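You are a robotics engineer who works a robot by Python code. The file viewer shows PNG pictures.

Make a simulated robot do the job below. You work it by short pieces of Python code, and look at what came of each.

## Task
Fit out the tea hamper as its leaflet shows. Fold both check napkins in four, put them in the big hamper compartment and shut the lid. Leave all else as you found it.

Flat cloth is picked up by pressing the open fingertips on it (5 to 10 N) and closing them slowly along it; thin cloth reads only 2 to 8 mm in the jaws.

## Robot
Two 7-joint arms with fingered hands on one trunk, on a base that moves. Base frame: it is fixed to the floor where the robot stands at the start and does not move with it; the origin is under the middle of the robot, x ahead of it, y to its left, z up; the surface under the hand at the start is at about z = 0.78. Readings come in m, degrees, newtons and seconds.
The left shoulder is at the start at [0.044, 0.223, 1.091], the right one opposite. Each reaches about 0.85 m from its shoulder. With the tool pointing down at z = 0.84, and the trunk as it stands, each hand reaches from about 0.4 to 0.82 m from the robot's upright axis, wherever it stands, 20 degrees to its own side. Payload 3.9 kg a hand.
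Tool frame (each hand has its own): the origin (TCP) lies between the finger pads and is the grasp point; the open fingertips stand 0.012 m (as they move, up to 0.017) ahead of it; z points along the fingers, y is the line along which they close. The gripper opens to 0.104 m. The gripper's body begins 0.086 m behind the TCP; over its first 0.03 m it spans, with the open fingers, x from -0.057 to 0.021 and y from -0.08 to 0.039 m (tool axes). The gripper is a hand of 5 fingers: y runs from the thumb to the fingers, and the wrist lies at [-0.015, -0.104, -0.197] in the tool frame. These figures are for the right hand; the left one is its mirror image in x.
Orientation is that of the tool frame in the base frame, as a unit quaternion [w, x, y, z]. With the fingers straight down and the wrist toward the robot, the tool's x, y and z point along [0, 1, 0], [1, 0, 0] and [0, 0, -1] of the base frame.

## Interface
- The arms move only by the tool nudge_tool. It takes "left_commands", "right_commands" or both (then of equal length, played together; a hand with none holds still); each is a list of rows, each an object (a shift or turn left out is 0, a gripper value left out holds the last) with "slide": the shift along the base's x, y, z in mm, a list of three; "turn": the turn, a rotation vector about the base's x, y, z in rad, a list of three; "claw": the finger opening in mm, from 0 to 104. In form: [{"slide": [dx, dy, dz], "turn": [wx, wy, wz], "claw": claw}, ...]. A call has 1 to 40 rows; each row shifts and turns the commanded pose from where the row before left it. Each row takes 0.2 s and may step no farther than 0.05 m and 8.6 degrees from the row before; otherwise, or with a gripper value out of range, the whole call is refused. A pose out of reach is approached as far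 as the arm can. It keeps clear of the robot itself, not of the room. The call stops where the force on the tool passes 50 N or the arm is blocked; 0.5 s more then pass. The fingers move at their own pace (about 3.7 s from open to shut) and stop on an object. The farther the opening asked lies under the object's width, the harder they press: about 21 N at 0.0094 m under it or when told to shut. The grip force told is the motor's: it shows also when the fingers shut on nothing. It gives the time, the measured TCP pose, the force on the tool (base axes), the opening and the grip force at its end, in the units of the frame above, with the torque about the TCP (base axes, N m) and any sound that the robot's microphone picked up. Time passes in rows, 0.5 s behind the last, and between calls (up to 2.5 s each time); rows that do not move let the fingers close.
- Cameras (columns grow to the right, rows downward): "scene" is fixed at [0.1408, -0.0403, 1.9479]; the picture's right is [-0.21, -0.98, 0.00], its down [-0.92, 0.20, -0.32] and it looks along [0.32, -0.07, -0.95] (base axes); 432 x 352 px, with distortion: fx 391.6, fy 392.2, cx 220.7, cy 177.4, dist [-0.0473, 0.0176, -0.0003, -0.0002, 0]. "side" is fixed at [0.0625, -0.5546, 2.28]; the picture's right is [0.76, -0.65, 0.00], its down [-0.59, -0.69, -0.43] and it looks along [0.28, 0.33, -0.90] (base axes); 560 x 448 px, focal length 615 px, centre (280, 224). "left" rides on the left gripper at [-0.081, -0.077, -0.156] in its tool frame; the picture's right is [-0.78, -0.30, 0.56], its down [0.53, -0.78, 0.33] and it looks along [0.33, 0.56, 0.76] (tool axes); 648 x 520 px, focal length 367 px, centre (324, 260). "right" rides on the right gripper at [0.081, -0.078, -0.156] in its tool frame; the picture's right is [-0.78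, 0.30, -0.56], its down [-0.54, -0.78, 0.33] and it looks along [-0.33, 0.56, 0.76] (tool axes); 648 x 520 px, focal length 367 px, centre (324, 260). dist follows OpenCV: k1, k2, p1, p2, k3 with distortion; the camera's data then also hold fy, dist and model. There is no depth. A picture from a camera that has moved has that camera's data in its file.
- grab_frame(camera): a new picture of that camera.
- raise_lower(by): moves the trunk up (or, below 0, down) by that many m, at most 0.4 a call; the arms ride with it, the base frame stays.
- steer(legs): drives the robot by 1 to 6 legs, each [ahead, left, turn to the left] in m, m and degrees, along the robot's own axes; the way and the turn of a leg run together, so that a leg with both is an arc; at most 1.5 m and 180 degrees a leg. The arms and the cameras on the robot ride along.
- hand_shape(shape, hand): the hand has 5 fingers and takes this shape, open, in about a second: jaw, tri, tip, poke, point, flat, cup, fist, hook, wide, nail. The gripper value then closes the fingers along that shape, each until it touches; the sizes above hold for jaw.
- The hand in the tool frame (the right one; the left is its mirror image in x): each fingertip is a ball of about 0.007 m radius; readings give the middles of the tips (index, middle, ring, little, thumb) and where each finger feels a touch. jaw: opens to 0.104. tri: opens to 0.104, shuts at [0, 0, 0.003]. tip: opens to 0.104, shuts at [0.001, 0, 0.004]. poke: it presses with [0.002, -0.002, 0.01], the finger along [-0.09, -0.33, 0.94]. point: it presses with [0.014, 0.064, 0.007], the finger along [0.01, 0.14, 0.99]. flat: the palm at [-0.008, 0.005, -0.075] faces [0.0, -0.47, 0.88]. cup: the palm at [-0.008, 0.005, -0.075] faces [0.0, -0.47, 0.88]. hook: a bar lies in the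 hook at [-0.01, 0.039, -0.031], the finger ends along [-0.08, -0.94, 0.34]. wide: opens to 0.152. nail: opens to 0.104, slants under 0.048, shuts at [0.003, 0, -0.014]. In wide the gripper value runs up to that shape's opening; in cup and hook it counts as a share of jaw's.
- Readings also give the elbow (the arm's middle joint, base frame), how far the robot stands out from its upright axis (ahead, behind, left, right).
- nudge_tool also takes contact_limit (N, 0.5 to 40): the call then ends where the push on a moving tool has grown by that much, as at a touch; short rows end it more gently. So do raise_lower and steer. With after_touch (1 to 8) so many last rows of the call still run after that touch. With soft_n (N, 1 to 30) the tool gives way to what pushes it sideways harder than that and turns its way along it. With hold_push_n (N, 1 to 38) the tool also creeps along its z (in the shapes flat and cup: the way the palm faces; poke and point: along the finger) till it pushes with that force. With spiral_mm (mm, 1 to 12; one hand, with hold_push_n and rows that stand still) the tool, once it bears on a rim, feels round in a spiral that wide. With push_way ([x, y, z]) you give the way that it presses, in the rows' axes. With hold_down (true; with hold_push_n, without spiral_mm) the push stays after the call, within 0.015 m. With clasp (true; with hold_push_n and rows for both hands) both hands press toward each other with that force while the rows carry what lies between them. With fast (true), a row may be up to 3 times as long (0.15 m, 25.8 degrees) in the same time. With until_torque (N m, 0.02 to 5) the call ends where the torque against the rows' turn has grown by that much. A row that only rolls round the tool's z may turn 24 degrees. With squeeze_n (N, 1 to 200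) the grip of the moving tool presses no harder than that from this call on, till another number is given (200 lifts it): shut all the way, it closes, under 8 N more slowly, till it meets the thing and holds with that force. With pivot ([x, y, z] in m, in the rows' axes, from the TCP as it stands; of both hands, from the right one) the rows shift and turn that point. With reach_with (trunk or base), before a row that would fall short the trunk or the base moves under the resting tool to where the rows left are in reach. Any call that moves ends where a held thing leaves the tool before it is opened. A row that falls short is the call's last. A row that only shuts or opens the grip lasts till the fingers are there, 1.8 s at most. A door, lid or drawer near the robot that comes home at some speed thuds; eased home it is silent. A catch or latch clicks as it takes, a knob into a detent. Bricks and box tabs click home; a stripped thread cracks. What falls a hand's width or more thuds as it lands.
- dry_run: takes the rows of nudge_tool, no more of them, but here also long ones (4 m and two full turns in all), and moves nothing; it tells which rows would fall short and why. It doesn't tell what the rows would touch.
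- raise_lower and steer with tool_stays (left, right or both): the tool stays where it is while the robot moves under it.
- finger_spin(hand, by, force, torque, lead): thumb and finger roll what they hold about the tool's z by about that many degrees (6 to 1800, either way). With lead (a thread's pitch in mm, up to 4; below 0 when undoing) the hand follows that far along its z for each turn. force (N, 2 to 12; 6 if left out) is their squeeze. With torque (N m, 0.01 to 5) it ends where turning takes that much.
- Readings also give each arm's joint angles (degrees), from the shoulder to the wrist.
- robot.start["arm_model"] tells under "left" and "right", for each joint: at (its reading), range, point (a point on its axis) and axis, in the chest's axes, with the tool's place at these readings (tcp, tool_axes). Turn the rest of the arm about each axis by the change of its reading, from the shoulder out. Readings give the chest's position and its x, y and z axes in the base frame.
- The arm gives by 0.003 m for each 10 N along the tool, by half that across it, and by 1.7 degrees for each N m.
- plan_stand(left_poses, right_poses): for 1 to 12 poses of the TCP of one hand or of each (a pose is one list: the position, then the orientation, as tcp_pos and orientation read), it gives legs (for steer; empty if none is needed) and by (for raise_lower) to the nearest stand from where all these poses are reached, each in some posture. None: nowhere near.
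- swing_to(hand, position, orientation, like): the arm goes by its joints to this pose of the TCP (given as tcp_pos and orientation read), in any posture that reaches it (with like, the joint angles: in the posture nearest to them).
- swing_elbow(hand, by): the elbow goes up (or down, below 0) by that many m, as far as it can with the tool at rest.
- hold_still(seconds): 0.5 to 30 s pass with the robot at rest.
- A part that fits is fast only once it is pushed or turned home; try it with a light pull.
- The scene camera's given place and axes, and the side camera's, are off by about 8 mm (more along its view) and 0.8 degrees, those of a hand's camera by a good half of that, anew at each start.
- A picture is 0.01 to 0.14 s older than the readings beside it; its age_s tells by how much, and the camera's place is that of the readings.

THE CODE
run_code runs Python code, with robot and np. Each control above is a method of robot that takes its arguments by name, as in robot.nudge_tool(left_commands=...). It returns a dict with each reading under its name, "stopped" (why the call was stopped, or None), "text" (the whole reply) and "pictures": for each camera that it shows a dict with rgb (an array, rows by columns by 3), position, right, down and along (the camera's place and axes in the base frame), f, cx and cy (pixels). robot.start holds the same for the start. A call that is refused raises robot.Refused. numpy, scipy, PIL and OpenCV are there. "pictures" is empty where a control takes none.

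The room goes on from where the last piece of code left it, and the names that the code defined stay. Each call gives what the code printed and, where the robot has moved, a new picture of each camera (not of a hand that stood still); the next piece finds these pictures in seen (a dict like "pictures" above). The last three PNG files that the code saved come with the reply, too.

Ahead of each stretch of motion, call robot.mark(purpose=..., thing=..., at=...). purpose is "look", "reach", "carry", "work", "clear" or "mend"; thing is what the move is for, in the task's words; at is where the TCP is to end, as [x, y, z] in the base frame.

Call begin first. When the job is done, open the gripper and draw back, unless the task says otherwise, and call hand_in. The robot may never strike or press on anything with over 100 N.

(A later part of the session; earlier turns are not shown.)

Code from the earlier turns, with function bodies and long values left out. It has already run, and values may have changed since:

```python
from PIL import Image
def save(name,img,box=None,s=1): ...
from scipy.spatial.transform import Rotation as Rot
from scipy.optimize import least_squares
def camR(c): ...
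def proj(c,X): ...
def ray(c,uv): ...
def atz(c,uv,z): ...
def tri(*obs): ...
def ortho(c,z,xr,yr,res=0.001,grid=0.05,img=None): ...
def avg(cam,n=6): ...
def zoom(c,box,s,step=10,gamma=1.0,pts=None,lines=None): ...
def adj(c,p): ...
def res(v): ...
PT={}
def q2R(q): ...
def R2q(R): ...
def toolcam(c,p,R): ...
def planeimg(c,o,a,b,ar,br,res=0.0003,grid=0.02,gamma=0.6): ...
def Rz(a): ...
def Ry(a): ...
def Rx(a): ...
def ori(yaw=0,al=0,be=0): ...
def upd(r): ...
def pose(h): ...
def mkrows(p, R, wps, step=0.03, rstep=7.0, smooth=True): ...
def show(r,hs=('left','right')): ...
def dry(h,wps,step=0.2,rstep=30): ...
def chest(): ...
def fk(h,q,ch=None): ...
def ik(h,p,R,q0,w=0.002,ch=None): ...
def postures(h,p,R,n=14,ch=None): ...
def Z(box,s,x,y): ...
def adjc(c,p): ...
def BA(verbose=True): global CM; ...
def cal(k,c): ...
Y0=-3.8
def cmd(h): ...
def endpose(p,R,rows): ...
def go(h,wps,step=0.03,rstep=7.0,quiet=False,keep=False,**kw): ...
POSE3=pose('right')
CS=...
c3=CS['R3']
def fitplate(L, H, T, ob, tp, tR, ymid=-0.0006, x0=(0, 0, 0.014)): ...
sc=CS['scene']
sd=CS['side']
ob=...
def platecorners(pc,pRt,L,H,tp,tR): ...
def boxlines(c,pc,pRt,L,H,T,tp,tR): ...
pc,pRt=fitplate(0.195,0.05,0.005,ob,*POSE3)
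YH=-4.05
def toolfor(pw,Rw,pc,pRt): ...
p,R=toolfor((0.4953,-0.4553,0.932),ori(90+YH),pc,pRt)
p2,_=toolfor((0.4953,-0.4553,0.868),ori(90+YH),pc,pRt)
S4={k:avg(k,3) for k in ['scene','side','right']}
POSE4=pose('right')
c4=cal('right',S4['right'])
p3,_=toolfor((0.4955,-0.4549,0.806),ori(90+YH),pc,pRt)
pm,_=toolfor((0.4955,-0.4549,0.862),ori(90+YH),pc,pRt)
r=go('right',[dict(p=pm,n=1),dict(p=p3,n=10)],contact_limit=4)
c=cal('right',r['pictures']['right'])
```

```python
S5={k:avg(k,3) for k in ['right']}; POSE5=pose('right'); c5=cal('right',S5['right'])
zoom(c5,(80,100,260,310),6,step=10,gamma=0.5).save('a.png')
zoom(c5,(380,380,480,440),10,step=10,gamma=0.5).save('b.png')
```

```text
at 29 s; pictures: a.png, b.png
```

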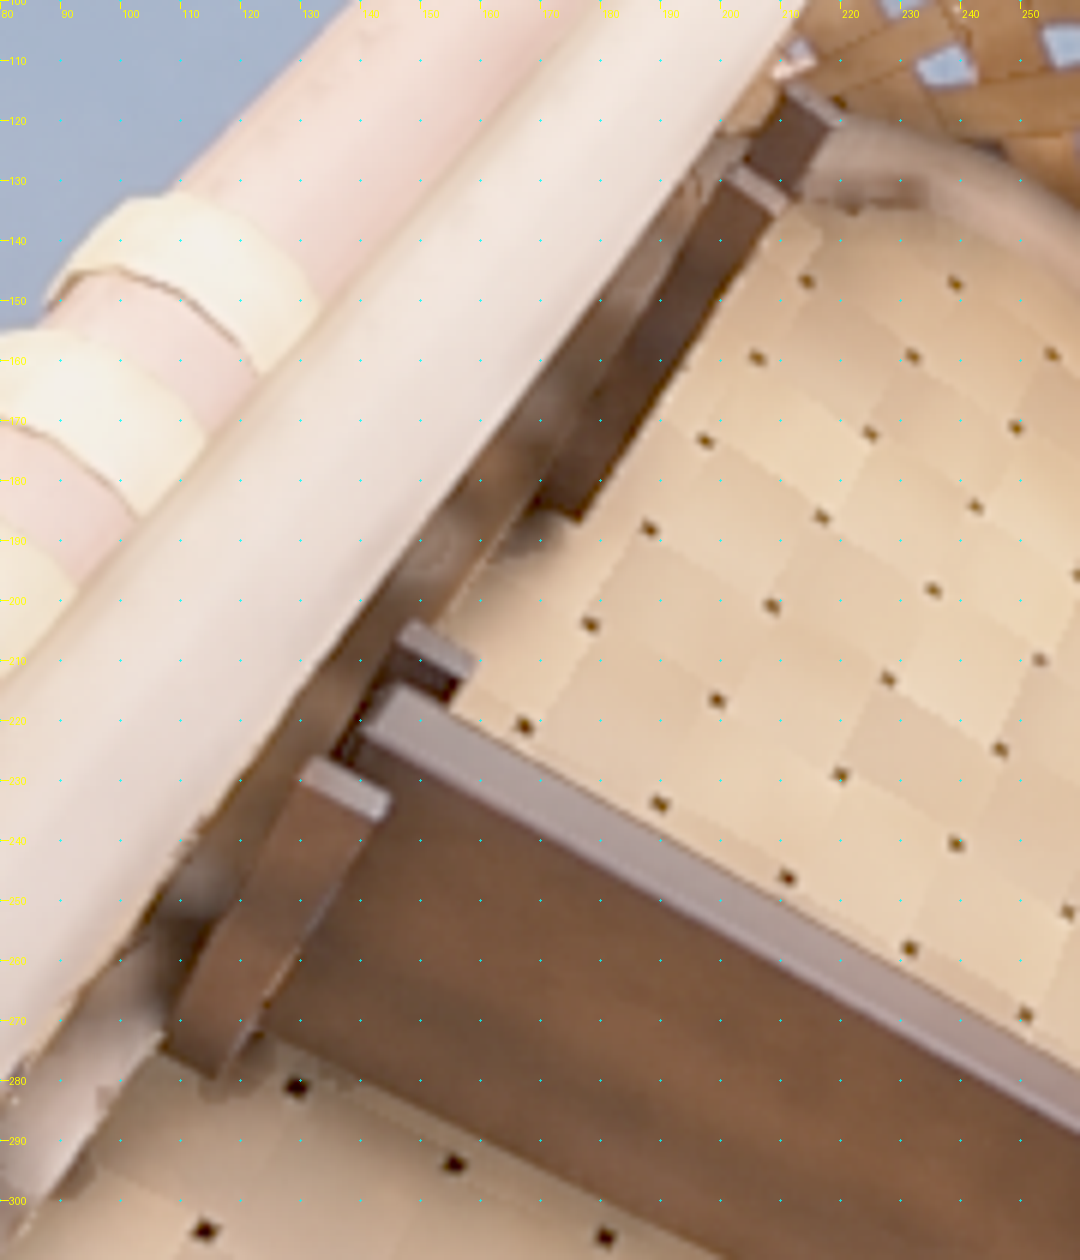

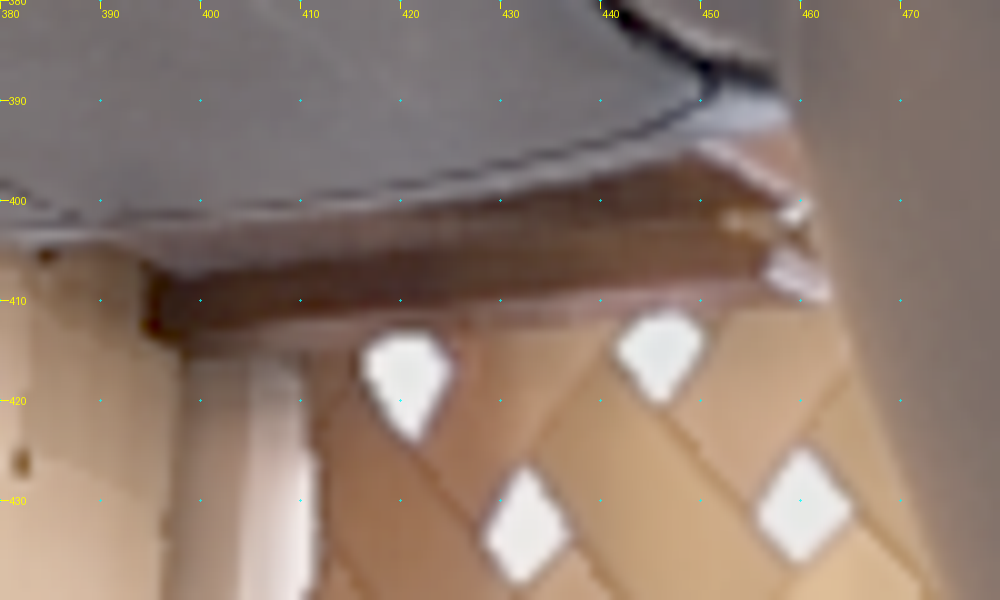

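```python
print('front yellow ribs',atz(c5,(215.5,117.3),0.836),atz(c5,(206.2,131.7),0.836),'dark',atz(c5,(152.7,208.3),0.836),atz(c5,(137.5,231.3),0.836),atz(c5,(459.7,407.8),0.836))
print('bracket',tri((CS['right'],np.array((335.5,86))),(CS['R2'],np.array((527,167)))),tri((CS['right'],np.array((347.5,97.5))),(CS['R2'],np.array((596,259)))))
robot.mark(purpose='clear',thing='dark divider',at=[0.49,-0.45,0.93])
p,R=cmd('right')
r=go('right',[dict(claw=26,n=1)],quiet=True)
robot.mark(purpose='reach',thing='yellow divider',at=[0.637,-0.2085,0.824])
r=go('right',[dict(p=p+[0,0,0.02],n=1),dict(p=(0.493,-0.452,0.905),R=ori(84,0),n=3),dict(p=(0.488,-0.41,0.938),R=ori(72,0),n=2),dict(p=(0.49,-0.30,0.938),R=ori(40,4),n=5),dict(p=(0.53,-0.225,0.905),R=ori(10,10),n=5),dict(p=(0.60,-0.2085,0.872),R=ori(Y0,12),n=3),dict(p=(0.635,-0.2085,0.852),R=ori(Y0,9),n=3)])
```

```text
front yellow ribs [ 0.4039 -0.375   0.836 ] [ 0.4032 -0.3874  0.836 ] dark [ 0.3991 -0.4408  0.836 ] [ 0.3984 -0.4532  0.836 ] [ 0.5934 -0.4676  0.836 ]
bracket (array([ 0.6969, -0.2371,  0.9633]), [[0.8, -15.6], [-2.7, 31.0]]) (array([ 0.666 , -0.2565,  0.9695]), [[-0.1, 0.2], [0.1, -0.4]])
t 35.7 stopped: None
right [ 0.6347 -0.2082  0.8517] y [ 0.985 -0.069  0.158] z [ 0.158 -0.008 -0.987] F [-0.2, 0.0, 0.0] M [0.01, -0.02, -0.01] w 0.0263 g 0.1 q [79.0, 42.8, -75.3, 94.5, 38.3, -67.1, 60.7] el [0.287, -0.431, 1.018]
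   right joints allow a turn about the tool's z of : [130.0, -120.0]
at 36 s; pictures: scene, right, side
```

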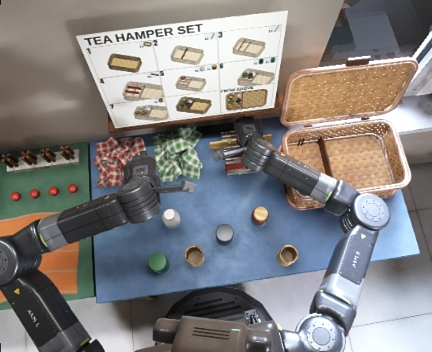

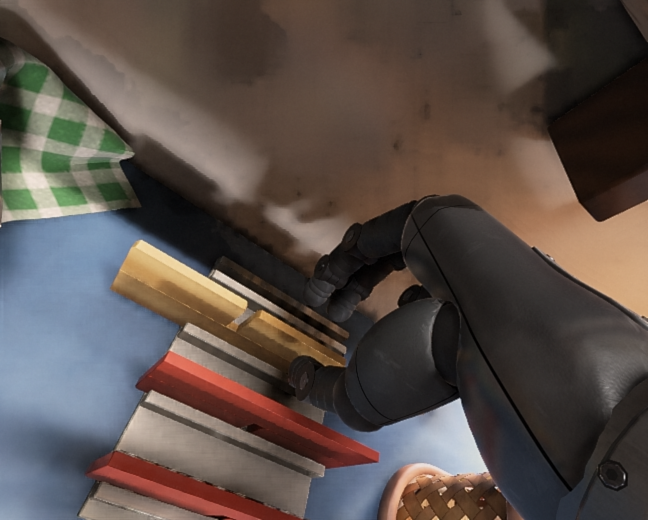

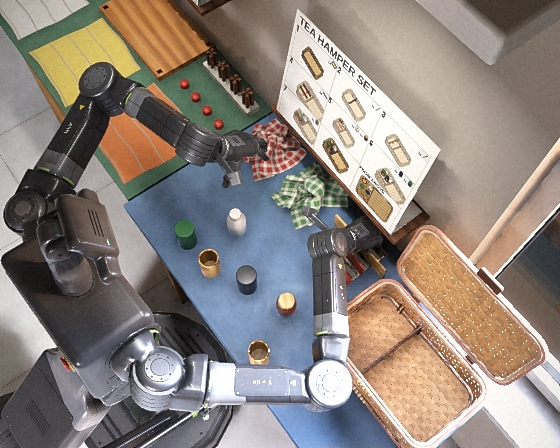

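```python
c=cal('right',seen['right']); print(proj(c,[PT['yL'],PT['ys1'],PT['r2R']]))
r=go('right',[dict(p=(0.6372,-0.2085,0.838),R=ori(Y0,7),n=1),dict(p=(0.6372,-0.2085,0.824),R=ori(Y0,5),n=2)],contact_limit=6)
assert not r['stopped']
r=go('right',[dict(claw=0,n=1)],squeeze_n=18)
assert r['right_grasp_force']>10 and r['right_touch'][0] and r['right_touch'][4]
robot.mark(purpose='carry',thing='yellow divider',at=[0.5,-0.39,0.825])
r=go('right',[dict(p=(0.6372,-0.2085,0.84),R=ori(Y0,7),n=2),dict(p=(0.622,-0.207,0.882),R=ori(Y0,20),n=3)],contact_limit=8)
if not r['stopped']:
    r=go('right',[dict(p=(0.57,-0.195,0.89),R=ori(Y0,20),n=3),dict(p=(0.52,-0.195,0.92),R=ori(4,12),n=3),dict(p=(0.487,-0.23,0.955),R=ori(24,4),n=3),dict(p=(0.485,-0.31,0.96),R=ori(58,0),n=5),dict(p=(0.497,-0.375,0.955),R=ori(80,0),n=4),dict(p=(0.5,-0.389,0.948),R=ori(84,3),n=2)])
    S6={k:avg(k,4) for k in ['scene','side','right']}; POSE6=pose('right'); c6=cal('right',S6['right'])
    zoom(c6,(100,170,480,440),3.6,step=20,gamma=0.6).save('a.png')
    zoom(S6['scene'],(285,110,375,215),10).save('b.png')
    zoom(S6['side'],(330,280,430,380),10).save('c.png')
```

```text
[[135.0656 242.6087]
 [250.3256 308.5712]
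 [374.1811 451.564 ]]
t 37.3 stopped: None
right [ 0.6369 -0.2084  0.8235] y [ 0.994 -0.071  0.089] z [ 0.089 -0.002 -0.996] F [0.1, 0.1, -0.1] M [-0.01, 0.0, -0.02] w 0.0263 g 0.0 q [77.5, 40.9, -75.6, 89.8, 40.9, -65.9, 58.1] el [0.291, -0.423, 1.01]
   right joints allow a turn about the tool's z of : [110.0, -110.0]
t 39.2 stopped: None
right [ 0.6367 -0.2086  0.8235] y [ 0.993 -0.071  0.09 ] z [ 0.09  -0.003 -0.996] F [-0.1, 0.2, -0.2] M [0.02, -0.01, 0.03] w 0.0012 g 18.1 q [77.5, 40.9, -75.6, 89.8, 40.9, -65.9, 58.1] el [0.291, -0.423, 1.01]
   left_mean force : [-0.05, 0.29, 0.45]
   right_mean force : [-0.02, 0.07, -0.06]
   right_touch : [[0.0081, 0.002, 0.0029], [-0.0091, 0.0016, 0.0042], None, None, [0.0, -0.0032, 0.0031]]
   right joints allow a turn about the tool's z of : [110.0, -110.0]
t 42.2 stopped: None
right [ 0.621  -0.2072  0.8822] y [ 0.939 -0.062  0.339] z [ 0.338 -0.024 -0.941] F [-0.2, 0.3, -0.6] M [-0.02, -0.05, -0.03] w 0.0013 g 17.2 q [77.3, 47.2, -74.9, 105.4, 25.9, -67.6, 68.9] el [0.269, -0.45, 1.017]
   right_touch : [[0.0085, 0.0017, 0.0032], [-0.0111, 0.0012, 0.0035], None, None, [-0.0006, -0.0026, 0.0029]]
   right joints allow a turn about the tool's z of : [120.0, -200.0]
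t 46.6 stopped: None
right [ 0.4994 -0.3893  0.9477] y [0.11  0.992 0.056] z [ 0.005  0.056 -0.998] F [-0.2, 0.1, -0.6] M [0.01, -0.01, -0.02] w 0.001 g 18.0 q [85.6, 63.2, -62.0, 70.5, 118.3, -94.7, -72.1] el [0.206, -0.507, 1.066]
   right_touch : [[0.0101, 0.0006, 0.0031], [-0.0111, 0.0012, 0.0035], None, None, [-0.0019, -0.0043, 0.003]]
   right joints allow a turn about the tool's z of : [250.0, -90.0]
at 47 s; pictures: scene, right, side, a.png, b.png, c.png
```

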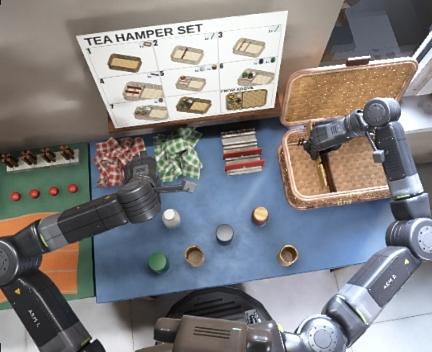

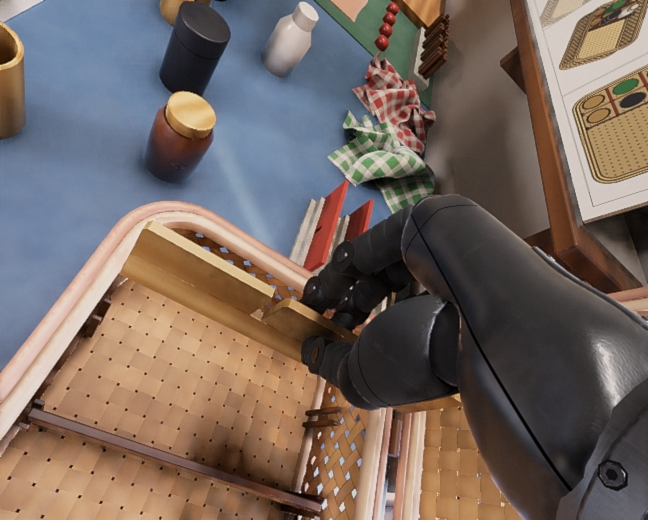

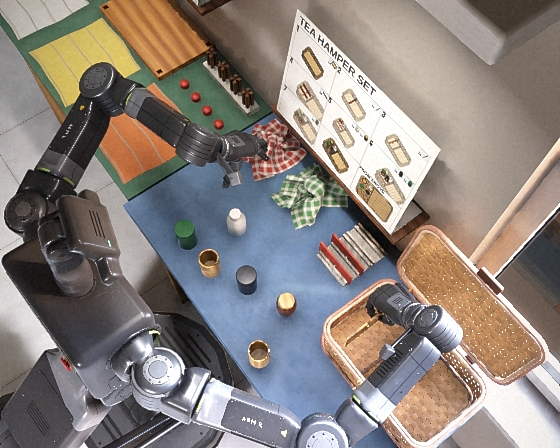

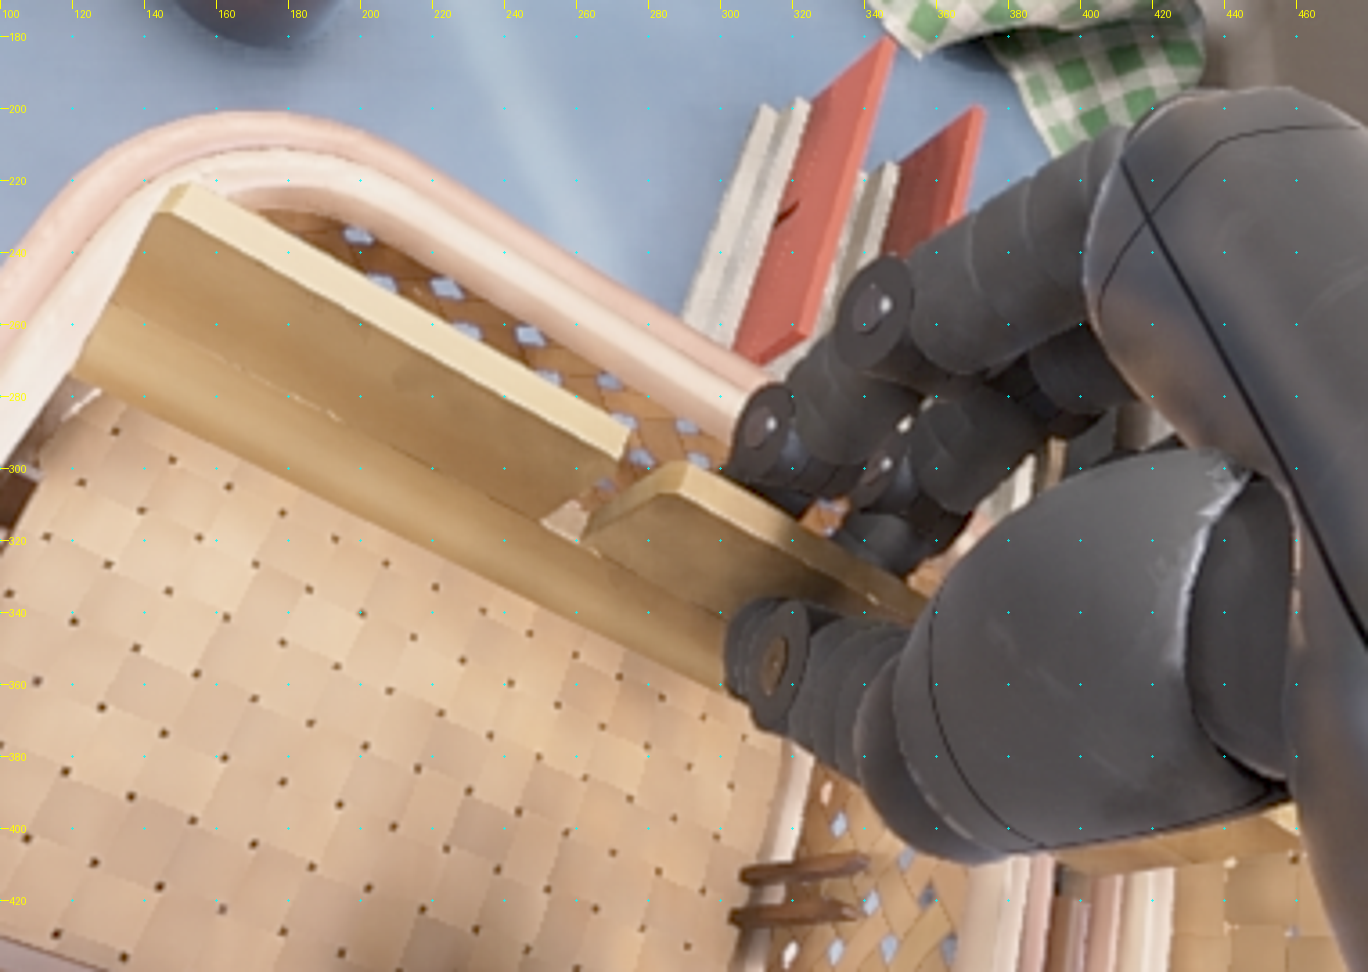

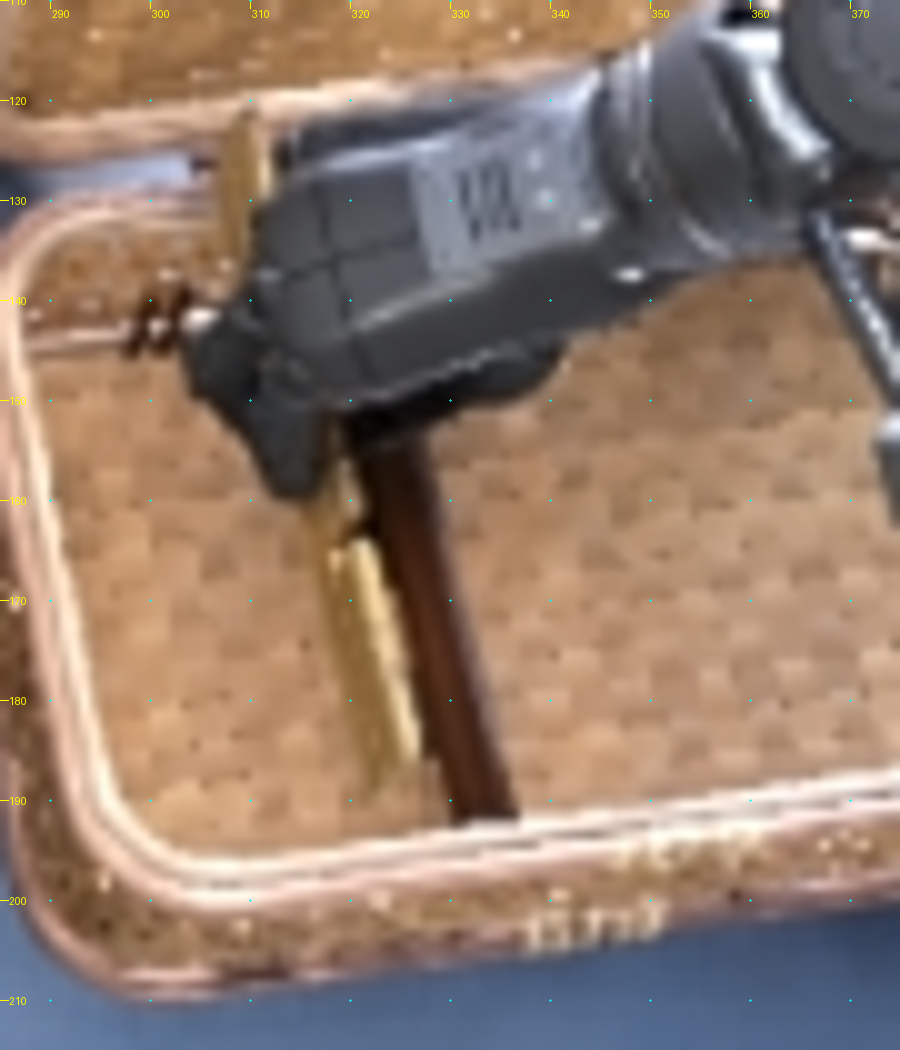

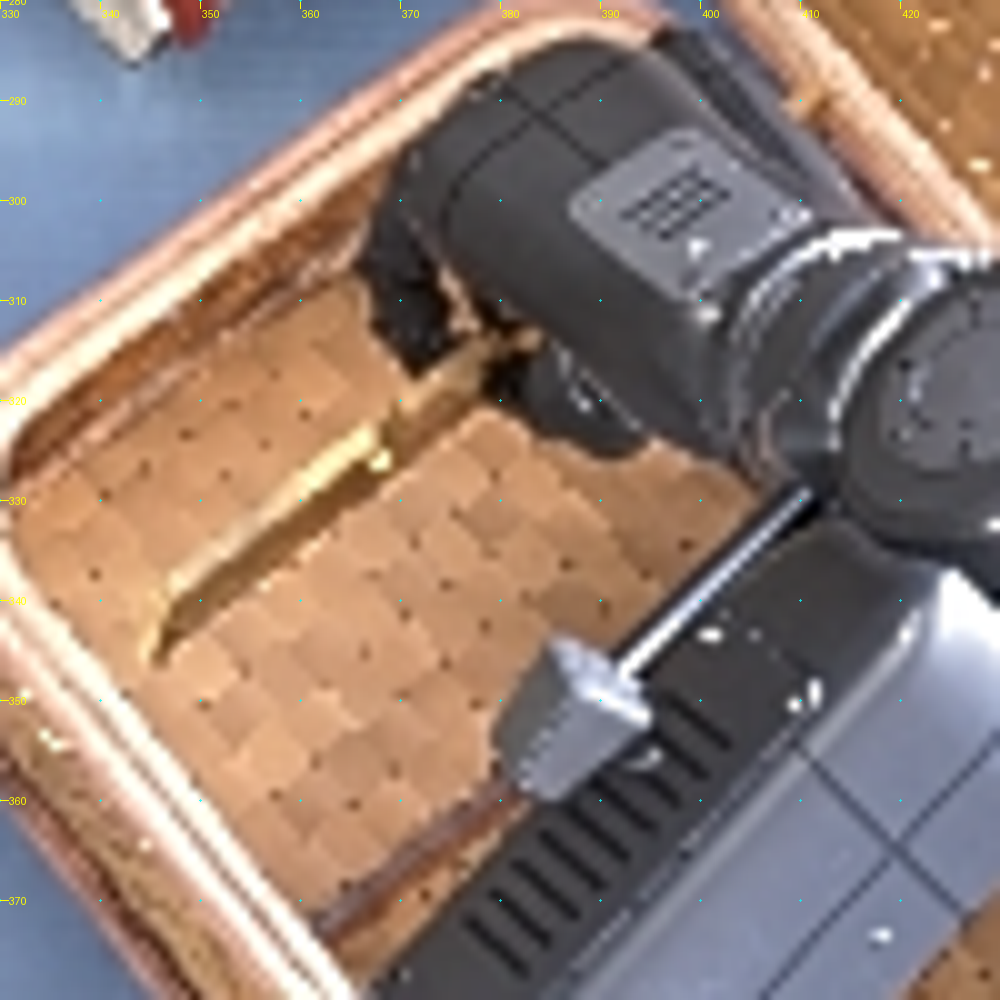

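```python
ob=[(c6,(1,0,-1),(148.3,224.7),0.7),(c6,(1,-1,1),(120,273.6),0.7),(c6,(-1,-1,1),(406.9,413),2),(c6,(0.0340/0.0975,-1,0),(255.7,317.8),1.5),
(sc,(1,0,-1),(326.7,186.3),0.8),(sc,(-1,0,-1),(310,120.8),0.8),(sd,(1,0,-1),(346.3,339),0.8),(sd,(1,-1,1),(345.8,346.8),0.8)]
pc,pRt=fitplate(0.195,0.05,0.005,ob,*POSE6,ymid=-0.0012)
print(platecorners(pc,pRt,0.195,0.05,*POSE6))
print(atz(c6,(338.3,409.4),0.836),atz(c6,(336.1,422.8),0.836))
zoom(c6,(100,170,480,440),3.6,step=20,gamma=0.6,lines=boxlines(c6,pc,pRt,0.195,0.05,0.005,*POSE6)).save('a.png')
```

```text
centre(tool) [-0.0017 -0.0015  0.0115] rot [ 3.67  0.99 -2.9 ] res [-0.8 -0.8  0.8  0.8 -1.7 -0.2  0.   0.3  0.3 -2.2  0.3 -1.   0.7 -0.2 -0.9 -1.1 -0.2]
[[ 0.4041 -0.3845  0.9628]
 [ 0.4033 -0.3848  0.9128]
 [ 0.5979 -0.3963  0.9095]
 [ 0.5988 -0.396   0.9595]]
[ 0.5955 -0.3914  0.836 ] [ 0.5953 -0.4021  0.836 ]
at 47 s; pictures: a.png
```

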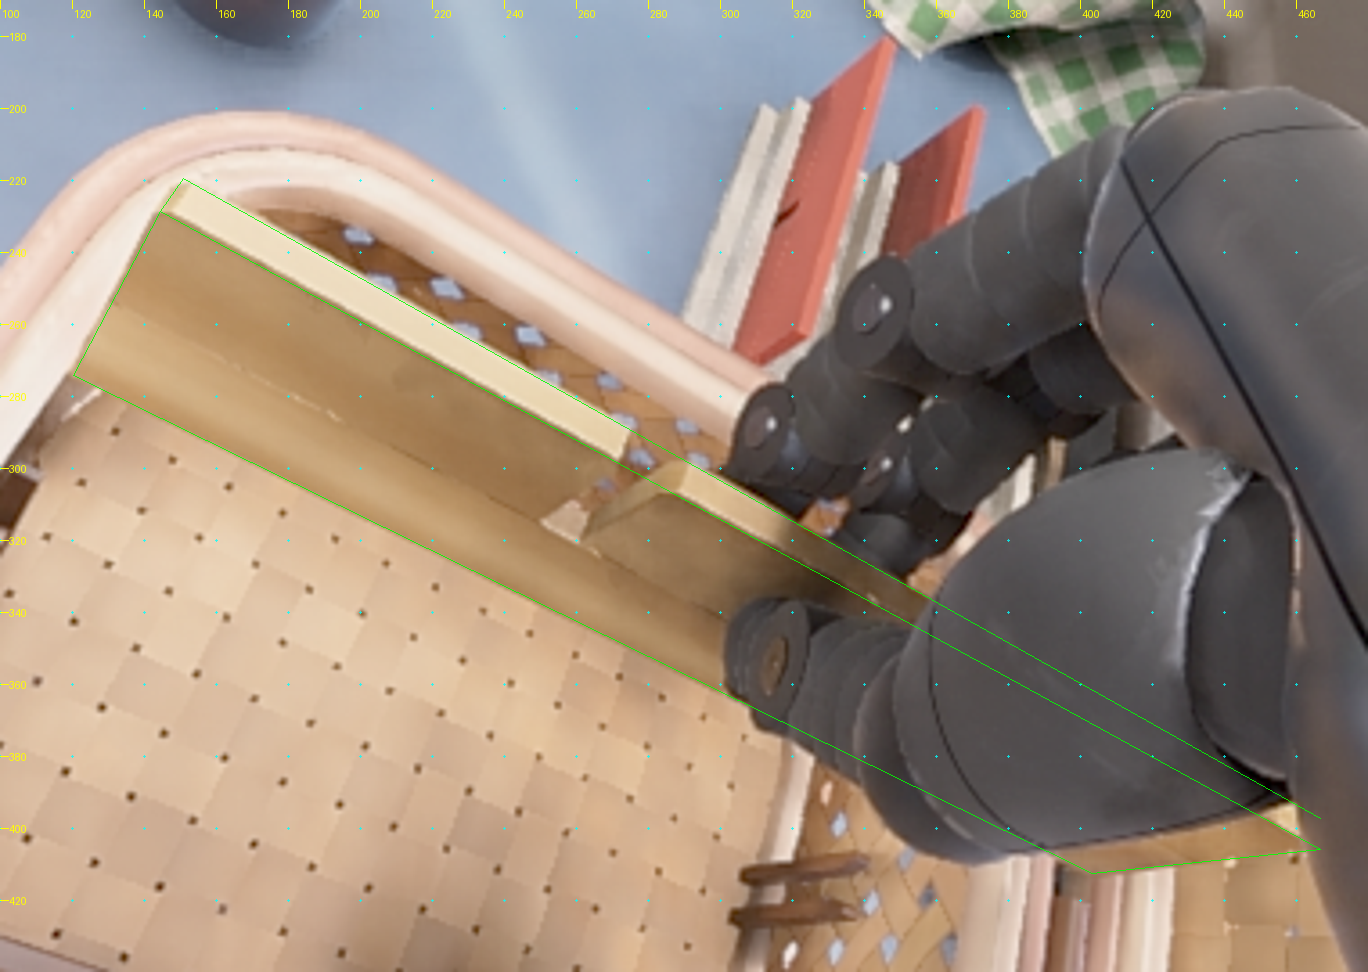

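```python
cx,cy=0.5001,-0.3893
p,R=toolfor((cx,cy,0.93),ori(90+YH),pc,pRt)
p3,_=toolfor((cx,cy,0.807),ori(90+YH),pc,pRt)
r=go('right',[dict(p=p,R=R,n=2),dict(p=p3,n=14)],contact_limit=3.5)
print(platecorners(pc,pRt,0.195,0.05,*pose('right')))
S7={k:avg(k,3) for k in ['right']}; POSE7=pose('right'); c7=cal('right',S7['right'])
zoom(c7,(70,170,480,460),3.4,step=20,gamma=0.55,lines=boxlines(c7,pc,pRt,0.195,0.05,0.005,*POSE7)).save('a.png')
```

```text
t 50.8 stopped: stopped in row 12 (right hand): the force on the tool changed by as much as was asked; the commanded pose now lies on the row's line, as far along as the tool got
right [ 0.4976 -0.3883  0.87  ] y [0.119 0.991 0.065] z [ 0.024  0.063 -0.998] F [-0.3, 0.0, 0.3] M [0.0, -0.08, -0.01] w 0.0006 g 17.9 q [75.3, 64.9, -63.0, 72.6, 118.7, -84.8, -78.6] el [0.191, -0.512, 1.043]
   right_touch : [[0.0084, 0.0012, 0.0033], [-0.0107, 0.0013, 0.0035], None, None, [-0.0027, -0.0043, 0.0025]]
   right joints allow a turn about the tool's z of : [230.0, -100.0]
   stopped in row 12 (right hand) : the force on the tool changed by as much as was asked; the commanded pose now lies on the row's line, as far along as the tool got
[[ 0.4021 -0.3826  0.8834]
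 [ 0.4022 -0.3825  0.8334]
 [ 0.5967 -0.3961  0.8335]
 [ 0.5967 -0.3961  0.8835]]
at 51 s; pictures: scene, right, side, a.png
```

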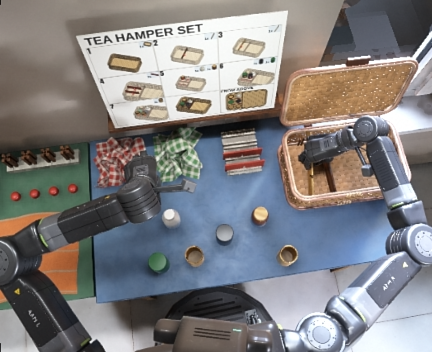

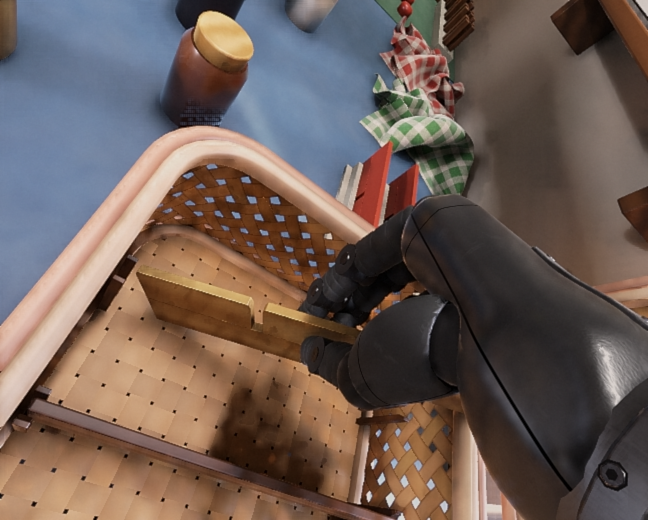

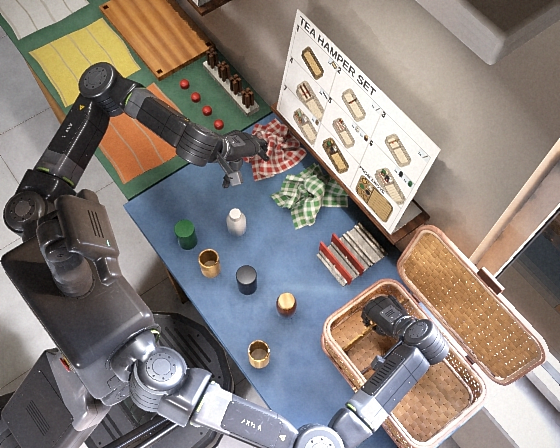

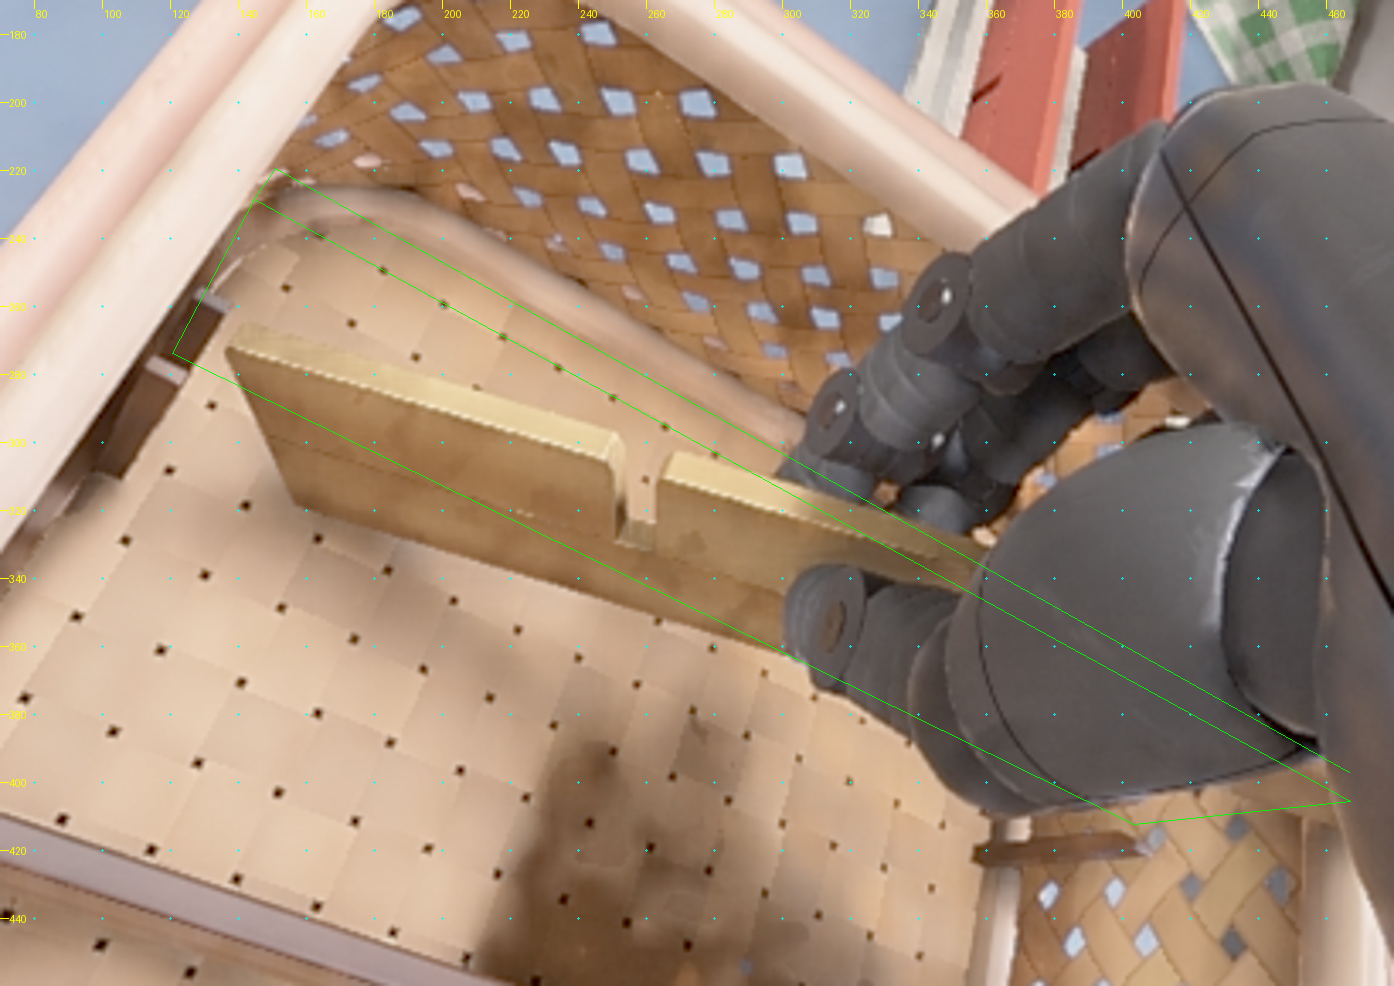

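```python
ob=[(c7,(1,0,-1),(139.1,268.8),0.7),(c7,(1,-1,1),(156.8,317.9),0.7),(c7,(0.0340/0.0975,-1,0),(257.1,330.9),1.5)]
def fitplate(L,H,T,ob,tp,tR,ymid=-0.0006,x0=(0,0,0.014),r0=(0,0,0),rs=(10,5,3),ps=0.01):
    def f(v):
        R=Rot.from_rotvec(v[3:6]).as_matrix(); r=[]
        for c,pl,u,sg in ob:
            X=tp+tR@(v[:3]+R@(np.array(pl)*[L/2,T/2,H/2])); r+=list((proj(c,X)[0]-u)/sg)
        r.append((R[:,1]@(np.array((0,ymid,0.003))-v[:3]))/0.0006)
        r+=list((v[3:6]-np.radians(r0))/np.radians(rs)); r+=list((v[:3]-x0)/ps)
        return np.array(r)
    s=least_squares(f,np.r_[x0,np.radians(r0)],x_scale=0.001)
    print('centre(tool)',s.x[:3],'rot',np.degrees(s.x[3:6]).round(2),'res',s.fun[:2*len(ob)+1].round(1))
    return s.x[:3],Rot.from_rotvec(s.x[3:6]).as_matrix()
pc7,pR7=fitplate(0.195,0.05,0.005,ob,*POSE7,ymid=-0.0012,r0=(3.6,-20,-3),rs=(3,20,3))
print(platecorners(pc7,pR7,0.195,0.05,*POSE7))
S7.update({k:avg(k,3) for k in ['scene','side']})
zoom(c7,(340,350,540,520),6,step=10,gamma=0.55,lines=boxlines(c7,pc7,pR7,0.195,0.05,0.005,*POSE7)).save('a.png')
zoom(S7['scene'],(280,110,370,215),10,lines=boxlines(sc,pc7,pR7,0.195,0.05,0.005,*POSE7)).save('b.png')
zoom(S7['side'],(330,270,430,370),10,lines=boxlines(sd,pc7,pR7,0.195,0.05,0.005,*POSE7)).save('c.png')
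```

```text
centre(tool) [-0.0077 -0.0014  0.0133] rot [  3.08 -26.56  -1.39] res [-0.3 -0.2  0.2 -0.   0.3  1.  -0.5]
[[ 0.4079 -0.3789  0.8339]
 [ 0.4309 -0.3811  0.7896]
 [ 0.6028 -0.4007  0.8797]
 [ 0.5798 -0.3985  0.924 ]]
at 51 s; pictures: a.png, b.png, c.png
```

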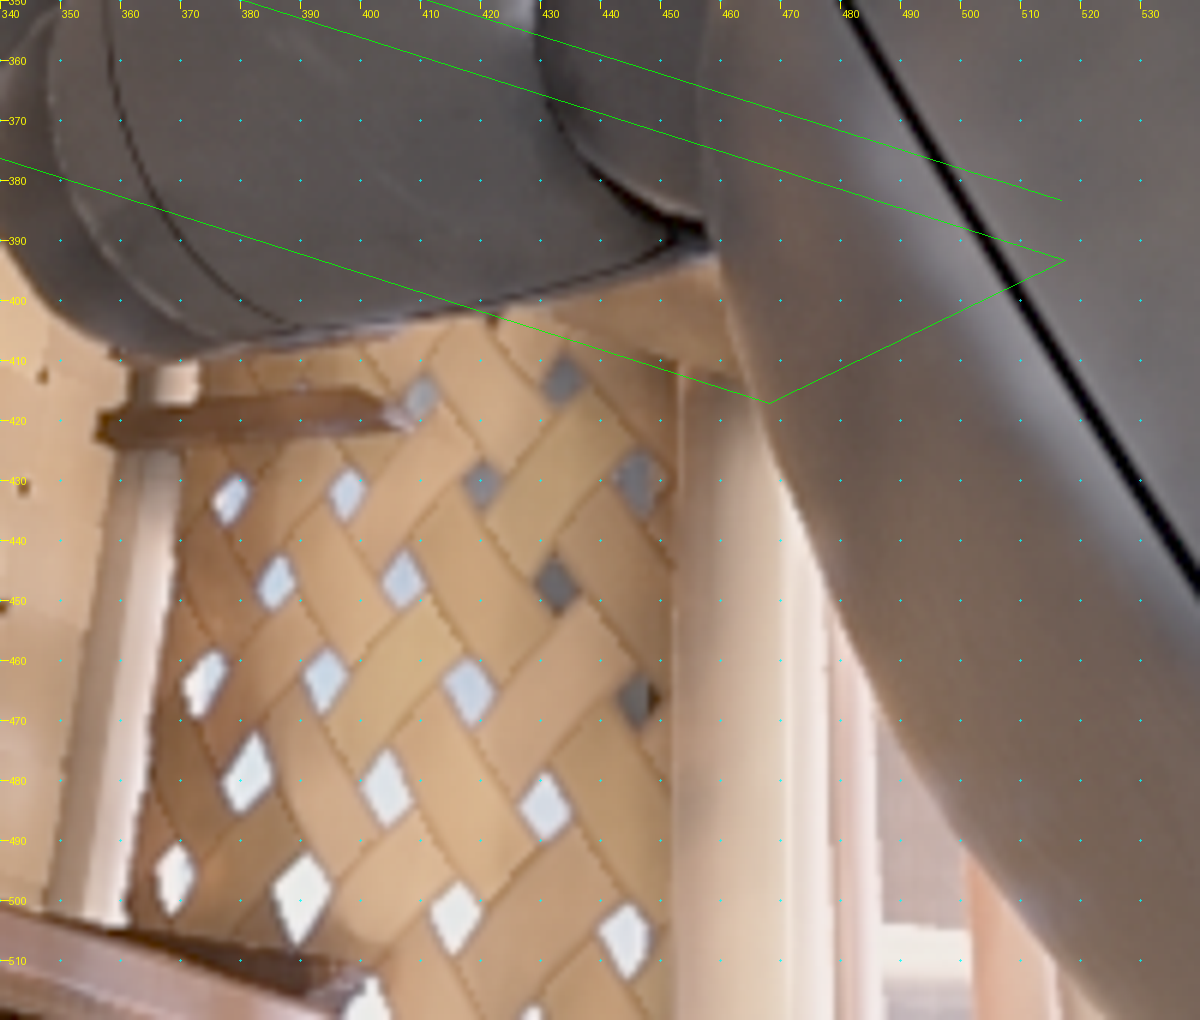

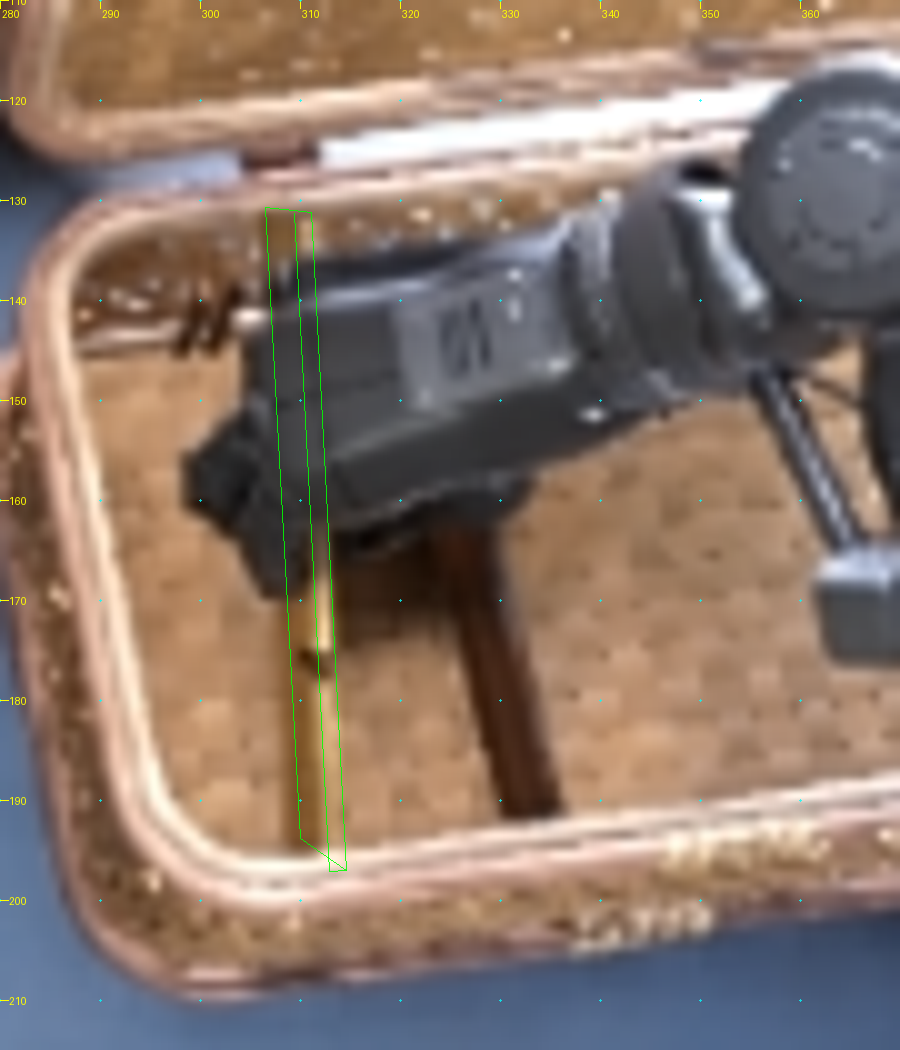

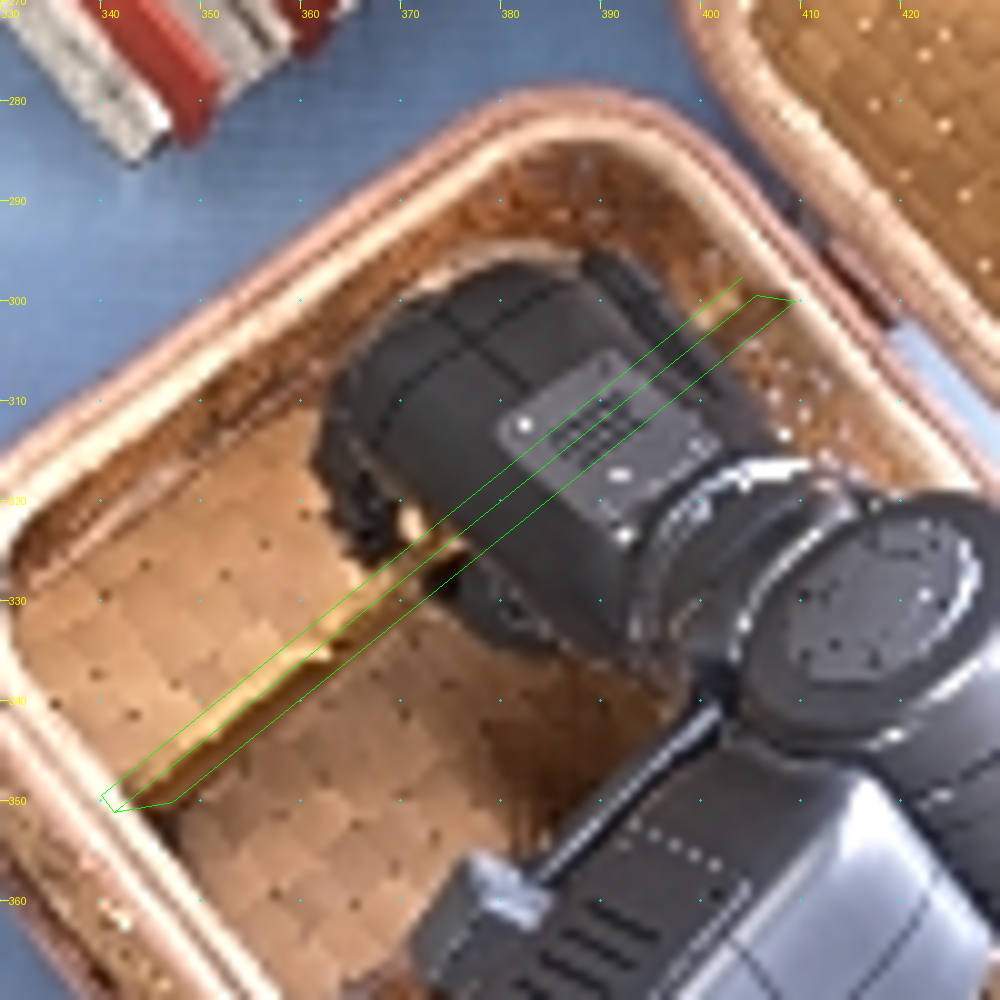

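```python
HU=np.array([np.cos(np.radians(YH)),np.sin(np.radians(YH)),0]);HV=np.array([-HU[1],HU[0],0])
H0=np.array([0.4955,-0.4549,0])  # middle of dark slot
def H(u,v,z): return H0+u*HU+v*HV+np.array([0,0,z])
def toH(p): d=np.array(p)-H0; return np.array([d@HU,d@HV,d[2]])
ims=[]
for c in (c5,c4,c3,c7,CS['right']):
    ims.append(planeimg(c,H(0,0,0.885),HV,HU,(0.10,0.17),(-0.06,-0.03),0.0001,grid=0.005,gamma=0.9))
W=Image.new('RGB',(1400,900))
for i,im in enumerate(ims): W.paste(im,((i%2)*700,(i//2)*300))
W.save('a.png')
for c in (c5,c4,c3,c7,CS['right']): print(toH(c['position']))
```

```text
[-0.0915 -0.0811  0.9734]
[-0.0923 -0.0818  1.0299]
[-0.0871 -0.0817  1.1071]
[-0.091  -0.0142  1.0207]
[-0.1463  0.2371  1.159 ]
at 51 s; pictures: a.png
```

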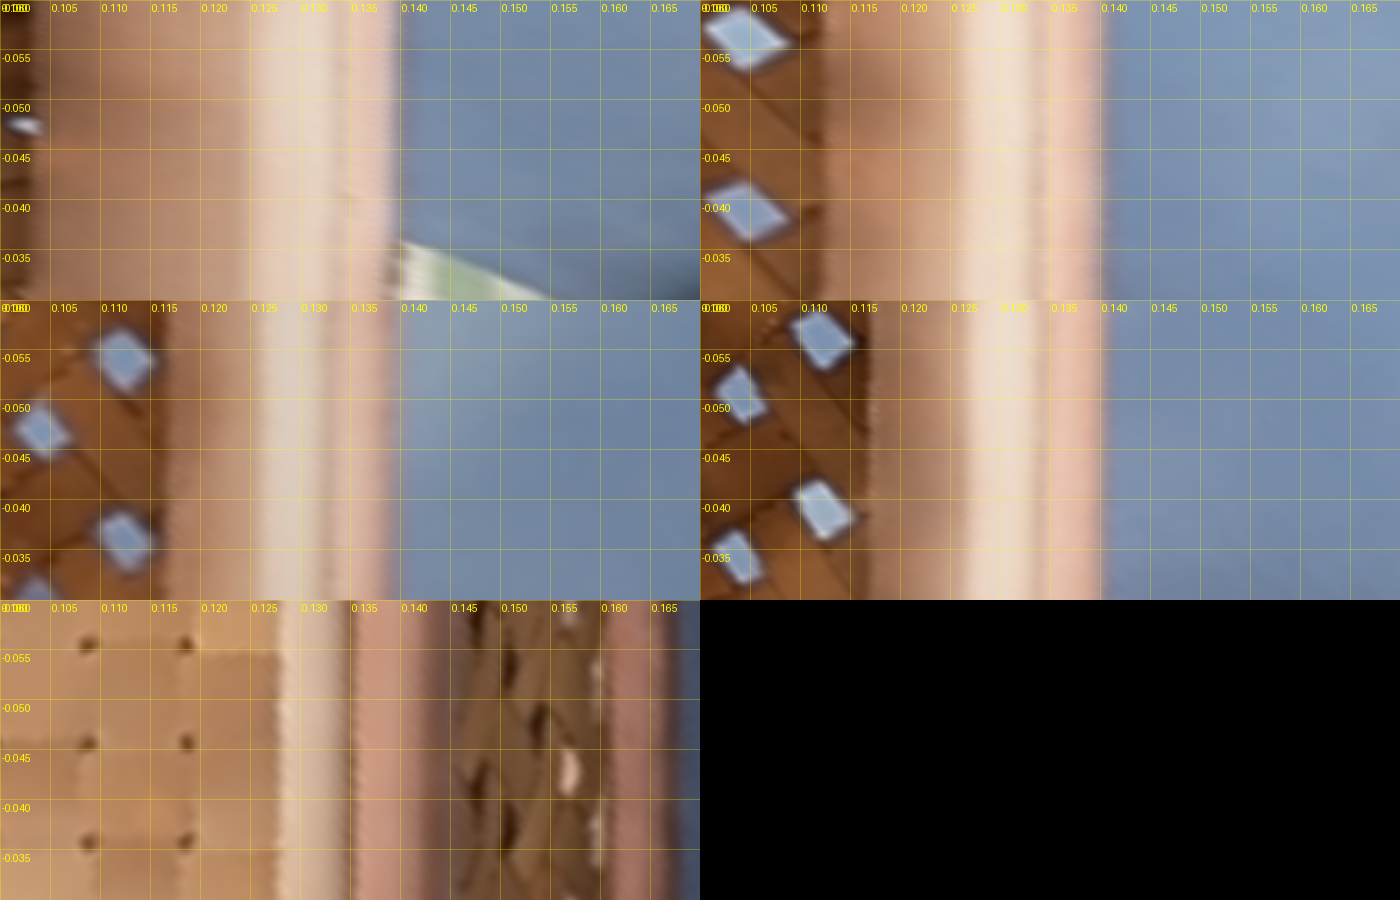

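```python
robot.mark(purpose='mend',thing='yellow divider',at=[0.452,-0.385,0.925])
p,R=cmd('right')
r=go('right',[dict(p=p+[0,0,0.06]-0.002*HU,n=3),dict(p=p+[0,0,0.098]-0.015*HU,n=2),dict(p=p+[0,0,0.106]-0.04*HU,n=2),dict(p=p+[0,0,0.10]-0.047*HU,n=1)])
if not r['stopped']:
    q=p-0.044*HU; q[2]=0.9255
    r=go('right',[dict(p=q,n=8)],contact_limit=6)
S8={k:avg(k,3) for k in ['right','scene','side']}; POSE8=pose('right'); c8=cal('right',S8['right'])
zoom(c8,(70,170,480,460),3.4,step=20,gamma=0.7,lines=boxlines(c8,pc,pRt,0.195,0.05,0.005,*POSE8)).save('a.png')
```

```text
t 52.8 stopped: None
right [ 0.4508 -0.3852  0.9703] y [0.117 0.991 0.065] z [ 0.022  0.063 -0.998] F [0.1, 0.2, -0.4] M [-0.01, 0.01, 0.0] w 0.0005 g 17.8 q [81.6, 72.0, -56.9, 84.0, 121.6, -92.8, -66.6] el [0.16, -0.529, 1.071]
   right_touch : [[0.0085, 0.0008, 0.0035], [-0.011, 0.0009, 0.004], None, None, [-0.0021, -0.0044, 0.0032]]
   right joints allow a turn about the tool's z of : [230.0, -100.0]
t 55.1 stopped: None
right [ 0.4537 -0.3852  0.9258] y [0.117 0.991 0.065] z [ 0.018  0.063 -0.998] F [0.3, 0.3, 0.9] M [0.0, 0.07, -0.02] w 0.0 g 18.3 q [78.1, 72.8, -60.8, 84.4, 121.9, -87.2, -71.1] el [0.154, -0.531, 1.064]
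   right_touch : [[0.0093, 0.0004, 0.0027], [-0.007, 0.0026, 0.0051], None, None, [0.0, -0.0042, 0.0029]]
   right joints allow a turn about the tool's z of : [230.0, -110.0]
at 55 s; pictures: scene, right, side, a.png
```

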